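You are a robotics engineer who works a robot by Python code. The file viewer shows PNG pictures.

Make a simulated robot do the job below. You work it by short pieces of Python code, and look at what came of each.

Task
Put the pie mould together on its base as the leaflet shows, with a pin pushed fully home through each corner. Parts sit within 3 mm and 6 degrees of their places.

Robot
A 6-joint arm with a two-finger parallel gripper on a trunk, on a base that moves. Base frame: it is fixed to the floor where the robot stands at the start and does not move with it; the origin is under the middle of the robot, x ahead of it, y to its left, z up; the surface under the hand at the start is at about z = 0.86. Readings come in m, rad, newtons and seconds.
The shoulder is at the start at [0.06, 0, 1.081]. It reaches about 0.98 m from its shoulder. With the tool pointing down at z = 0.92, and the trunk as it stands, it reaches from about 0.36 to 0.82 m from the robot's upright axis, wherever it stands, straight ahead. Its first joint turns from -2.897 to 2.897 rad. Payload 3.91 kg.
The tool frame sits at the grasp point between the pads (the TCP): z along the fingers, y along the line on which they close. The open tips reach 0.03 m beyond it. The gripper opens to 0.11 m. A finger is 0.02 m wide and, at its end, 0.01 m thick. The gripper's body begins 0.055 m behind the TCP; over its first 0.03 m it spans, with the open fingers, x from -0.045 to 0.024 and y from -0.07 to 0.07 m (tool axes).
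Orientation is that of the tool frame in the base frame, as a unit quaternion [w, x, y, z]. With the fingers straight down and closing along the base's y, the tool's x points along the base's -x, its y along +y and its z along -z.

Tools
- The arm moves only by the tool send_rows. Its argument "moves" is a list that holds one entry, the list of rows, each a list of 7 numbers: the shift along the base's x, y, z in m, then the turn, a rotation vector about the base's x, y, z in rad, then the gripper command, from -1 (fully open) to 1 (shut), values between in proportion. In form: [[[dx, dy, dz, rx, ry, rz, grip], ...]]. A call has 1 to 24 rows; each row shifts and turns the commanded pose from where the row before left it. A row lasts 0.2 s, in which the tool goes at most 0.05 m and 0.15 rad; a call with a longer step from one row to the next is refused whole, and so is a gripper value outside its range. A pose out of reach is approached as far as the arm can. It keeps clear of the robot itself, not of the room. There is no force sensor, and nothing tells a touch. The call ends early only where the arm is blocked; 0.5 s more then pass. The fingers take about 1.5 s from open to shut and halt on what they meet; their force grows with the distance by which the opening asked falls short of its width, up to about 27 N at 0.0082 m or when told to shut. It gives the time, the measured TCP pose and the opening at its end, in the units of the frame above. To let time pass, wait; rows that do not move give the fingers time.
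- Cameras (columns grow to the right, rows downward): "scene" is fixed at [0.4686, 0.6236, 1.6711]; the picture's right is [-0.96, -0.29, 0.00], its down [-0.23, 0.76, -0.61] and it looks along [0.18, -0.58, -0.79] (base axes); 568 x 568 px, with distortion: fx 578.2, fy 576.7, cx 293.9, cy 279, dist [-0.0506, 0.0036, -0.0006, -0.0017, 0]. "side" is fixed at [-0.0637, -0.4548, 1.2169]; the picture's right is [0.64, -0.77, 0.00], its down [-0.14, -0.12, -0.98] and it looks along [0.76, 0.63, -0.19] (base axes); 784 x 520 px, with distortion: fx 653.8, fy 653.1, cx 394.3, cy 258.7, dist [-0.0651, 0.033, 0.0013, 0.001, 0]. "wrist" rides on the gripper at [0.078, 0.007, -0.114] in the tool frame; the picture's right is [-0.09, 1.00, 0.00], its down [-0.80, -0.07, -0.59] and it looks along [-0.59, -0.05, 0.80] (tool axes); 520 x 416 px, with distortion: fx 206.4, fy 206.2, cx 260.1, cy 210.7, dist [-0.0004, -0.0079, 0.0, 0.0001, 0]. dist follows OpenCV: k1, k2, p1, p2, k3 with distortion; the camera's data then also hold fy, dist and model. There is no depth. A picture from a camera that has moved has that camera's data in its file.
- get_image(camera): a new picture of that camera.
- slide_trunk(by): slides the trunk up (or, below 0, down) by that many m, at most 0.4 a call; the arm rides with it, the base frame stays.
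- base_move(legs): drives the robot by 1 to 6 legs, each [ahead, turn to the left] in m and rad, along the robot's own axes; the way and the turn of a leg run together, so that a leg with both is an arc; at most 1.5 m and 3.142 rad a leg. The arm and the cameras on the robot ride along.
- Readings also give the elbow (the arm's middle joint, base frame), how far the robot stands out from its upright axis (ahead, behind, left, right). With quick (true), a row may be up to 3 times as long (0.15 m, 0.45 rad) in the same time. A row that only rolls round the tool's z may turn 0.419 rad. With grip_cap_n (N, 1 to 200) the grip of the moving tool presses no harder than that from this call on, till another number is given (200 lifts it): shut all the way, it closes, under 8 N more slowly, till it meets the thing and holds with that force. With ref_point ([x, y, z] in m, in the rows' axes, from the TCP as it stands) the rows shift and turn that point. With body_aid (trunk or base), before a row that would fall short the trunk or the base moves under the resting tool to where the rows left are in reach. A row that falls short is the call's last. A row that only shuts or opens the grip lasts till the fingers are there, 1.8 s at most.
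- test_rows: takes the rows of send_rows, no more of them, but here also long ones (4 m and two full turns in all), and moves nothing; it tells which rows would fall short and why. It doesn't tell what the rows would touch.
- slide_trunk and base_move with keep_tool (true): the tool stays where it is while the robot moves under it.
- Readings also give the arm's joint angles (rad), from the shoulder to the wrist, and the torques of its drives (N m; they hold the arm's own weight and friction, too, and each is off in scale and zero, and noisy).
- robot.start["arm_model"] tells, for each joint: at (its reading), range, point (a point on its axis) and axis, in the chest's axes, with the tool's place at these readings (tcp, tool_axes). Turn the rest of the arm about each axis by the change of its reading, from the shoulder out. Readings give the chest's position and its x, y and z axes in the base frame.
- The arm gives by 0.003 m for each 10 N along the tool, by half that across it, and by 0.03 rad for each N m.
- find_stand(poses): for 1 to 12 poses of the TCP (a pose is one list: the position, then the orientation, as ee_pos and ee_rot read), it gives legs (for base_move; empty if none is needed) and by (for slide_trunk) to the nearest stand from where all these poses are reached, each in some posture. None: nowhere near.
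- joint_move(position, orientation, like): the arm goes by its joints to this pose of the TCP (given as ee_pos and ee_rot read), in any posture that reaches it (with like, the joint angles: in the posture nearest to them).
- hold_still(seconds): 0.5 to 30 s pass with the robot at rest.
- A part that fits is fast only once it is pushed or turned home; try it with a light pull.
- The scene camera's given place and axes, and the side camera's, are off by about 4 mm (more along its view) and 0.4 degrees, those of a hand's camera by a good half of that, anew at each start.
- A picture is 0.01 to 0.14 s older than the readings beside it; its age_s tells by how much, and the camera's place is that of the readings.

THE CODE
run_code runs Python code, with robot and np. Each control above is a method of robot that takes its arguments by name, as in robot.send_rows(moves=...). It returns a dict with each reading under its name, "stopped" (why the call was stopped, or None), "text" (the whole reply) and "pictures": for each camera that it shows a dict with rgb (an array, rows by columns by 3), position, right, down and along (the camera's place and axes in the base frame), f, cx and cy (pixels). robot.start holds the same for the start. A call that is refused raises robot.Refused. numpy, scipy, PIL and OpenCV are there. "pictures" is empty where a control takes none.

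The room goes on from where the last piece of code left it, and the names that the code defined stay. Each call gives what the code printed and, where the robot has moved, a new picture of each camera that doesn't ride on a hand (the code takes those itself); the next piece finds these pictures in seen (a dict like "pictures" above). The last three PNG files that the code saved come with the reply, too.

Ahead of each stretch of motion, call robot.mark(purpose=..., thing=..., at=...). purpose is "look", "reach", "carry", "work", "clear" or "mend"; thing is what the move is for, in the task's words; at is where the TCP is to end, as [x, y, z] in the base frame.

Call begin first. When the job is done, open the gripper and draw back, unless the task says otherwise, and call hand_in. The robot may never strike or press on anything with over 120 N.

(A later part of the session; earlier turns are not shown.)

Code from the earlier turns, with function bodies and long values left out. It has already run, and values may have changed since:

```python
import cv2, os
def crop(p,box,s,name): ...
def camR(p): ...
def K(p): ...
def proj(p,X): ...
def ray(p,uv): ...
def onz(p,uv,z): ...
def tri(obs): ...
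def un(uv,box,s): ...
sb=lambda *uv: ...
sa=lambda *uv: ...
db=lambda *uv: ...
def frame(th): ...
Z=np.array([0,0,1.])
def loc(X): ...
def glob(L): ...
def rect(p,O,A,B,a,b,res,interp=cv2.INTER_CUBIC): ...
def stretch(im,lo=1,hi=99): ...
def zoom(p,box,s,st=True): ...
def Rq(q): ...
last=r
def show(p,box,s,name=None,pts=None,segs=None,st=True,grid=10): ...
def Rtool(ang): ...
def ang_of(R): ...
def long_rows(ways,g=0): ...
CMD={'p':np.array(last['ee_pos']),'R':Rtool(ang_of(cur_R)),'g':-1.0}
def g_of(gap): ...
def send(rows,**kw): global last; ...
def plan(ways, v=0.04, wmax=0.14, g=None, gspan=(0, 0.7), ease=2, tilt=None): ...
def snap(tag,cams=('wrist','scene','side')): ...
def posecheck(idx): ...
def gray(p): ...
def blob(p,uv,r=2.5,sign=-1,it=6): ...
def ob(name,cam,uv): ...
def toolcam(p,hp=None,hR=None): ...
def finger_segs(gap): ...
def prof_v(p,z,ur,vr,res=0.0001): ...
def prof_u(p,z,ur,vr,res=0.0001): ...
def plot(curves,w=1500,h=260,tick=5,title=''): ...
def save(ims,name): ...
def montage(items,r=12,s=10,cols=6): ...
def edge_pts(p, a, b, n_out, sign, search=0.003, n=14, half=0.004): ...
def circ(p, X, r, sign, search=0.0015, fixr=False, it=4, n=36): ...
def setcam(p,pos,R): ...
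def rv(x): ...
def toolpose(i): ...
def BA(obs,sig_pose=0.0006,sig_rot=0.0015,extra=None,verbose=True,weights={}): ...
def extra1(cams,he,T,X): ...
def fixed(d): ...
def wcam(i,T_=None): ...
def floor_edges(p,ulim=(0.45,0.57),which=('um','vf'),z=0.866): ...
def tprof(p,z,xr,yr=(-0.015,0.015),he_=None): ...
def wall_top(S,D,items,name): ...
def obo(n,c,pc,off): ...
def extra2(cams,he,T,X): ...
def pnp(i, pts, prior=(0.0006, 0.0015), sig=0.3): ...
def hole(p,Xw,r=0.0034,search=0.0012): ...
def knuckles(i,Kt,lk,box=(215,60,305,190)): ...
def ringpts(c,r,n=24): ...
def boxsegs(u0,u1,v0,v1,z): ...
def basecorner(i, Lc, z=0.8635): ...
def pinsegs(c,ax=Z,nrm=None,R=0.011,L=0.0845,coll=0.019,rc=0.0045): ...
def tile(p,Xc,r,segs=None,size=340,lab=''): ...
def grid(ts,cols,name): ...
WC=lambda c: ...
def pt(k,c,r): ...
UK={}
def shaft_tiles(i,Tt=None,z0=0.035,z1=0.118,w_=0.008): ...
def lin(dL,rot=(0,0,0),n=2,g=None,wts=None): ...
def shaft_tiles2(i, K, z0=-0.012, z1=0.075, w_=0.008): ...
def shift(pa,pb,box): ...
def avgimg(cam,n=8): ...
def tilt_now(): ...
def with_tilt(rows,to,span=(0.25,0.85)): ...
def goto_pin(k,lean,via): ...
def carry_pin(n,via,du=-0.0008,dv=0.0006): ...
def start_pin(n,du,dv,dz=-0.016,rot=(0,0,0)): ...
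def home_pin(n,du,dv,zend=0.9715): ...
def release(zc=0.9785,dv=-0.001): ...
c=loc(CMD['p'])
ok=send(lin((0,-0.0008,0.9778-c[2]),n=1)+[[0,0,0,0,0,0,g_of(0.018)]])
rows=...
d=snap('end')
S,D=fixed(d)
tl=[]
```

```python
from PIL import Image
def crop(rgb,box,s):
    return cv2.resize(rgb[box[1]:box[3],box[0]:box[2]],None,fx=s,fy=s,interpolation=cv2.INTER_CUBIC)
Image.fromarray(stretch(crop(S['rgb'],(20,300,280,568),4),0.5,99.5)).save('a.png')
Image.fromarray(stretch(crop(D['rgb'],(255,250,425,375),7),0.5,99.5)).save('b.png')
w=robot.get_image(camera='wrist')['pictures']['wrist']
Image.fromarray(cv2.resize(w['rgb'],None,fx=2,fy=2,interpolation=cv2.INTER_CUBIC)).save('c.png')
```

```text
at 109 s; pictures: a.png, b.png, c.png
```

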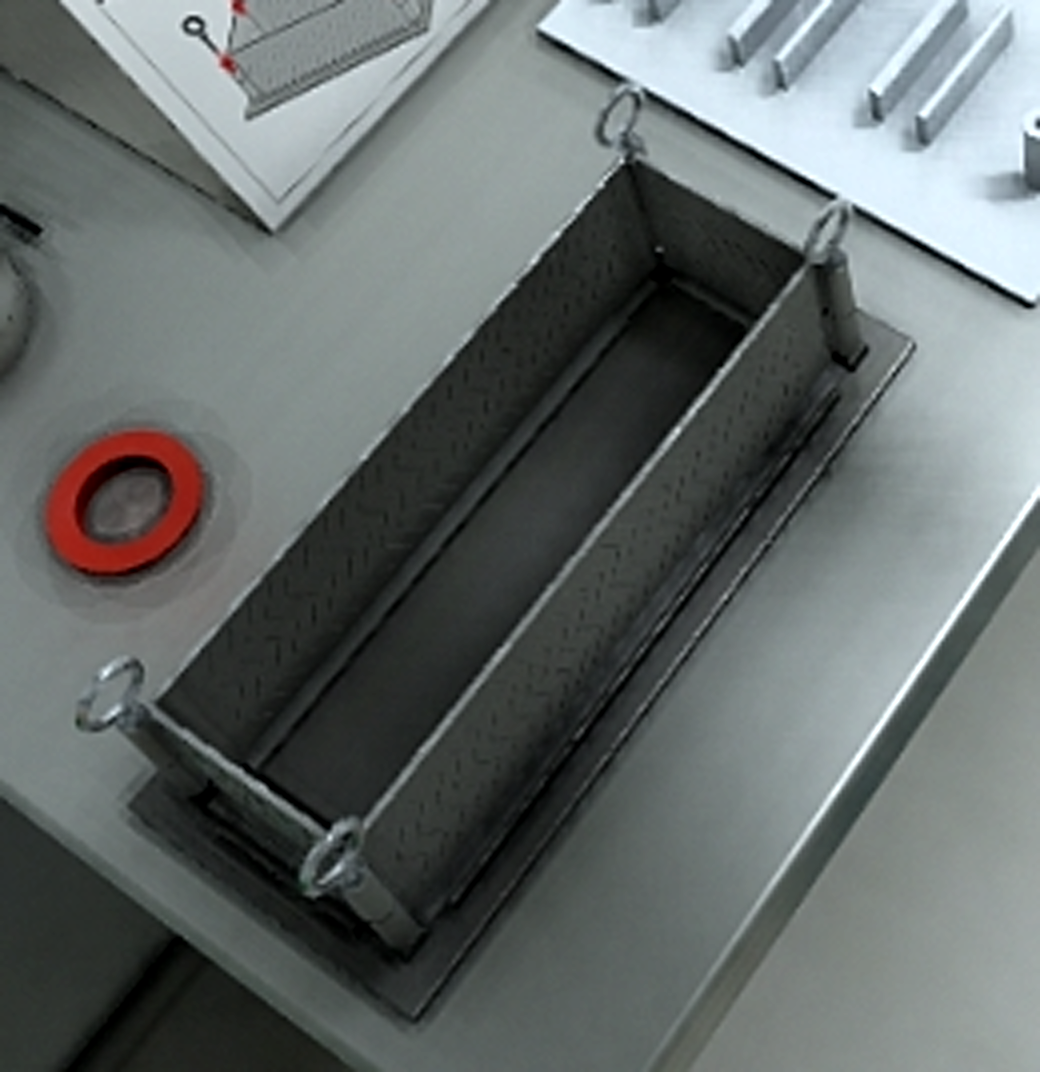

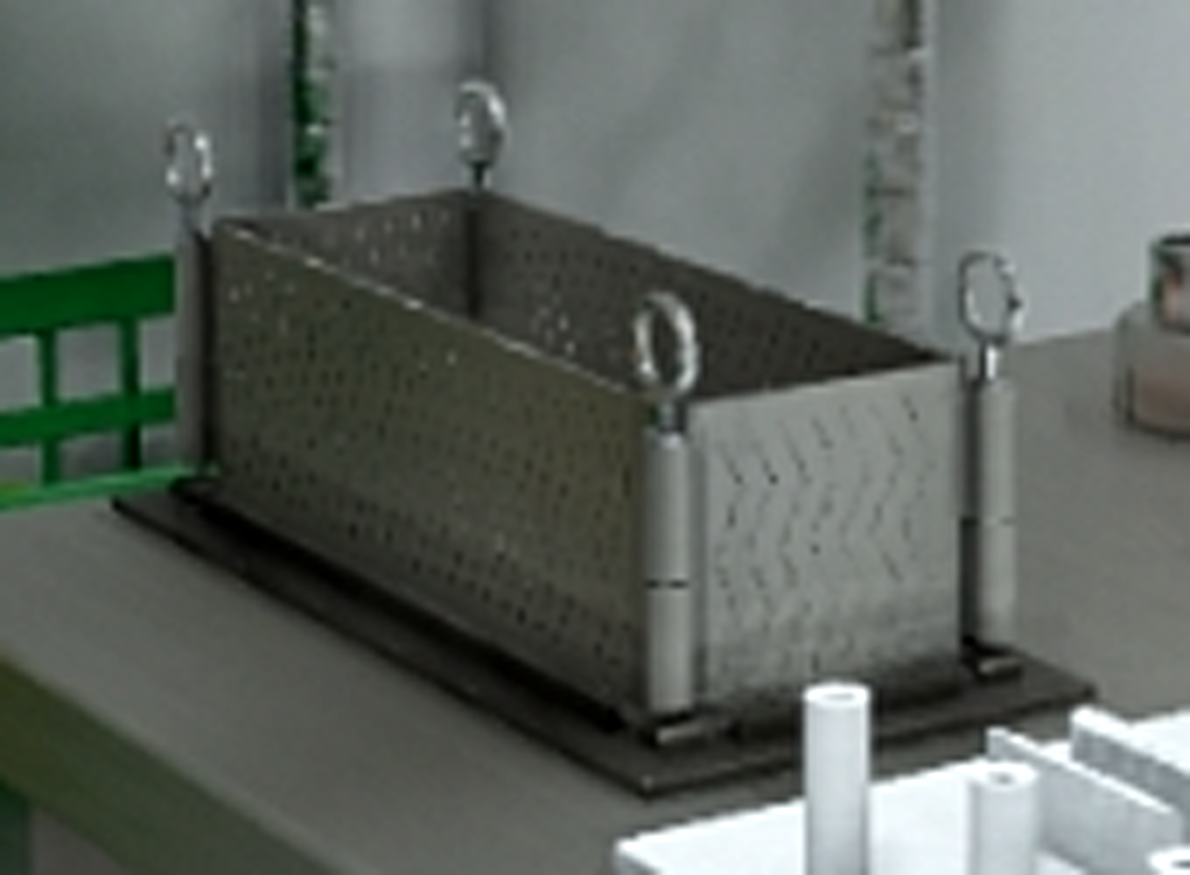

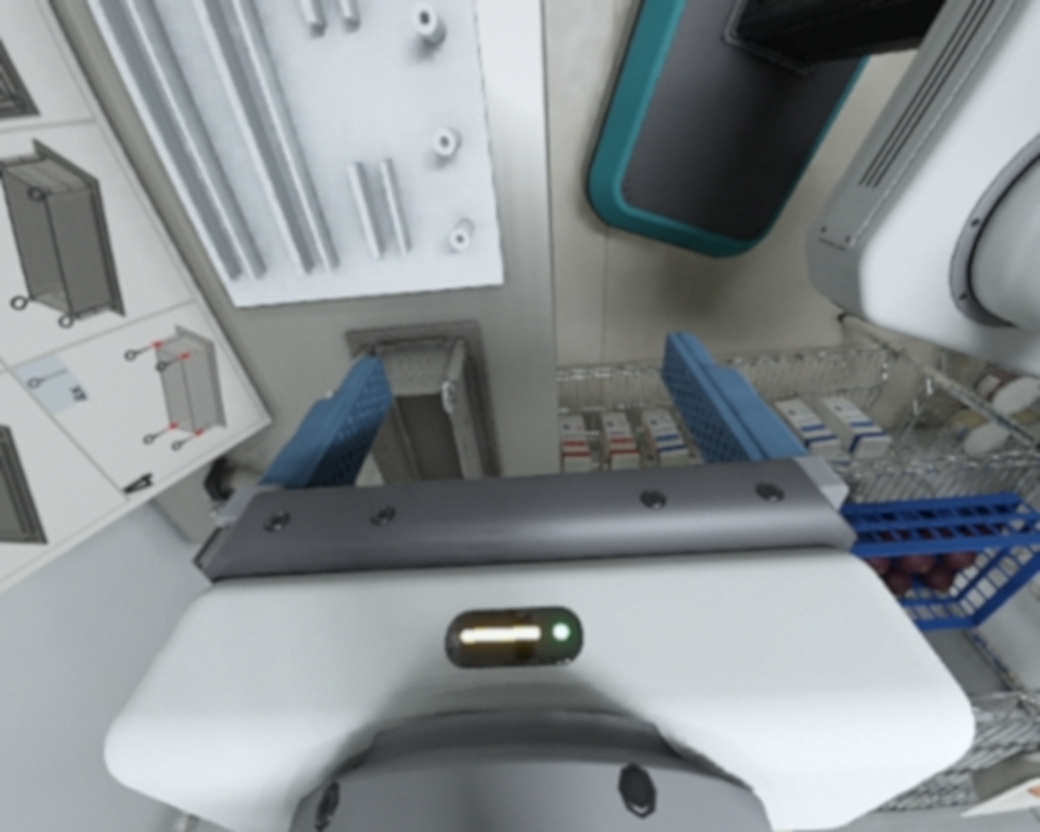

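Request:
hand_in()

```text
Handed in.
```

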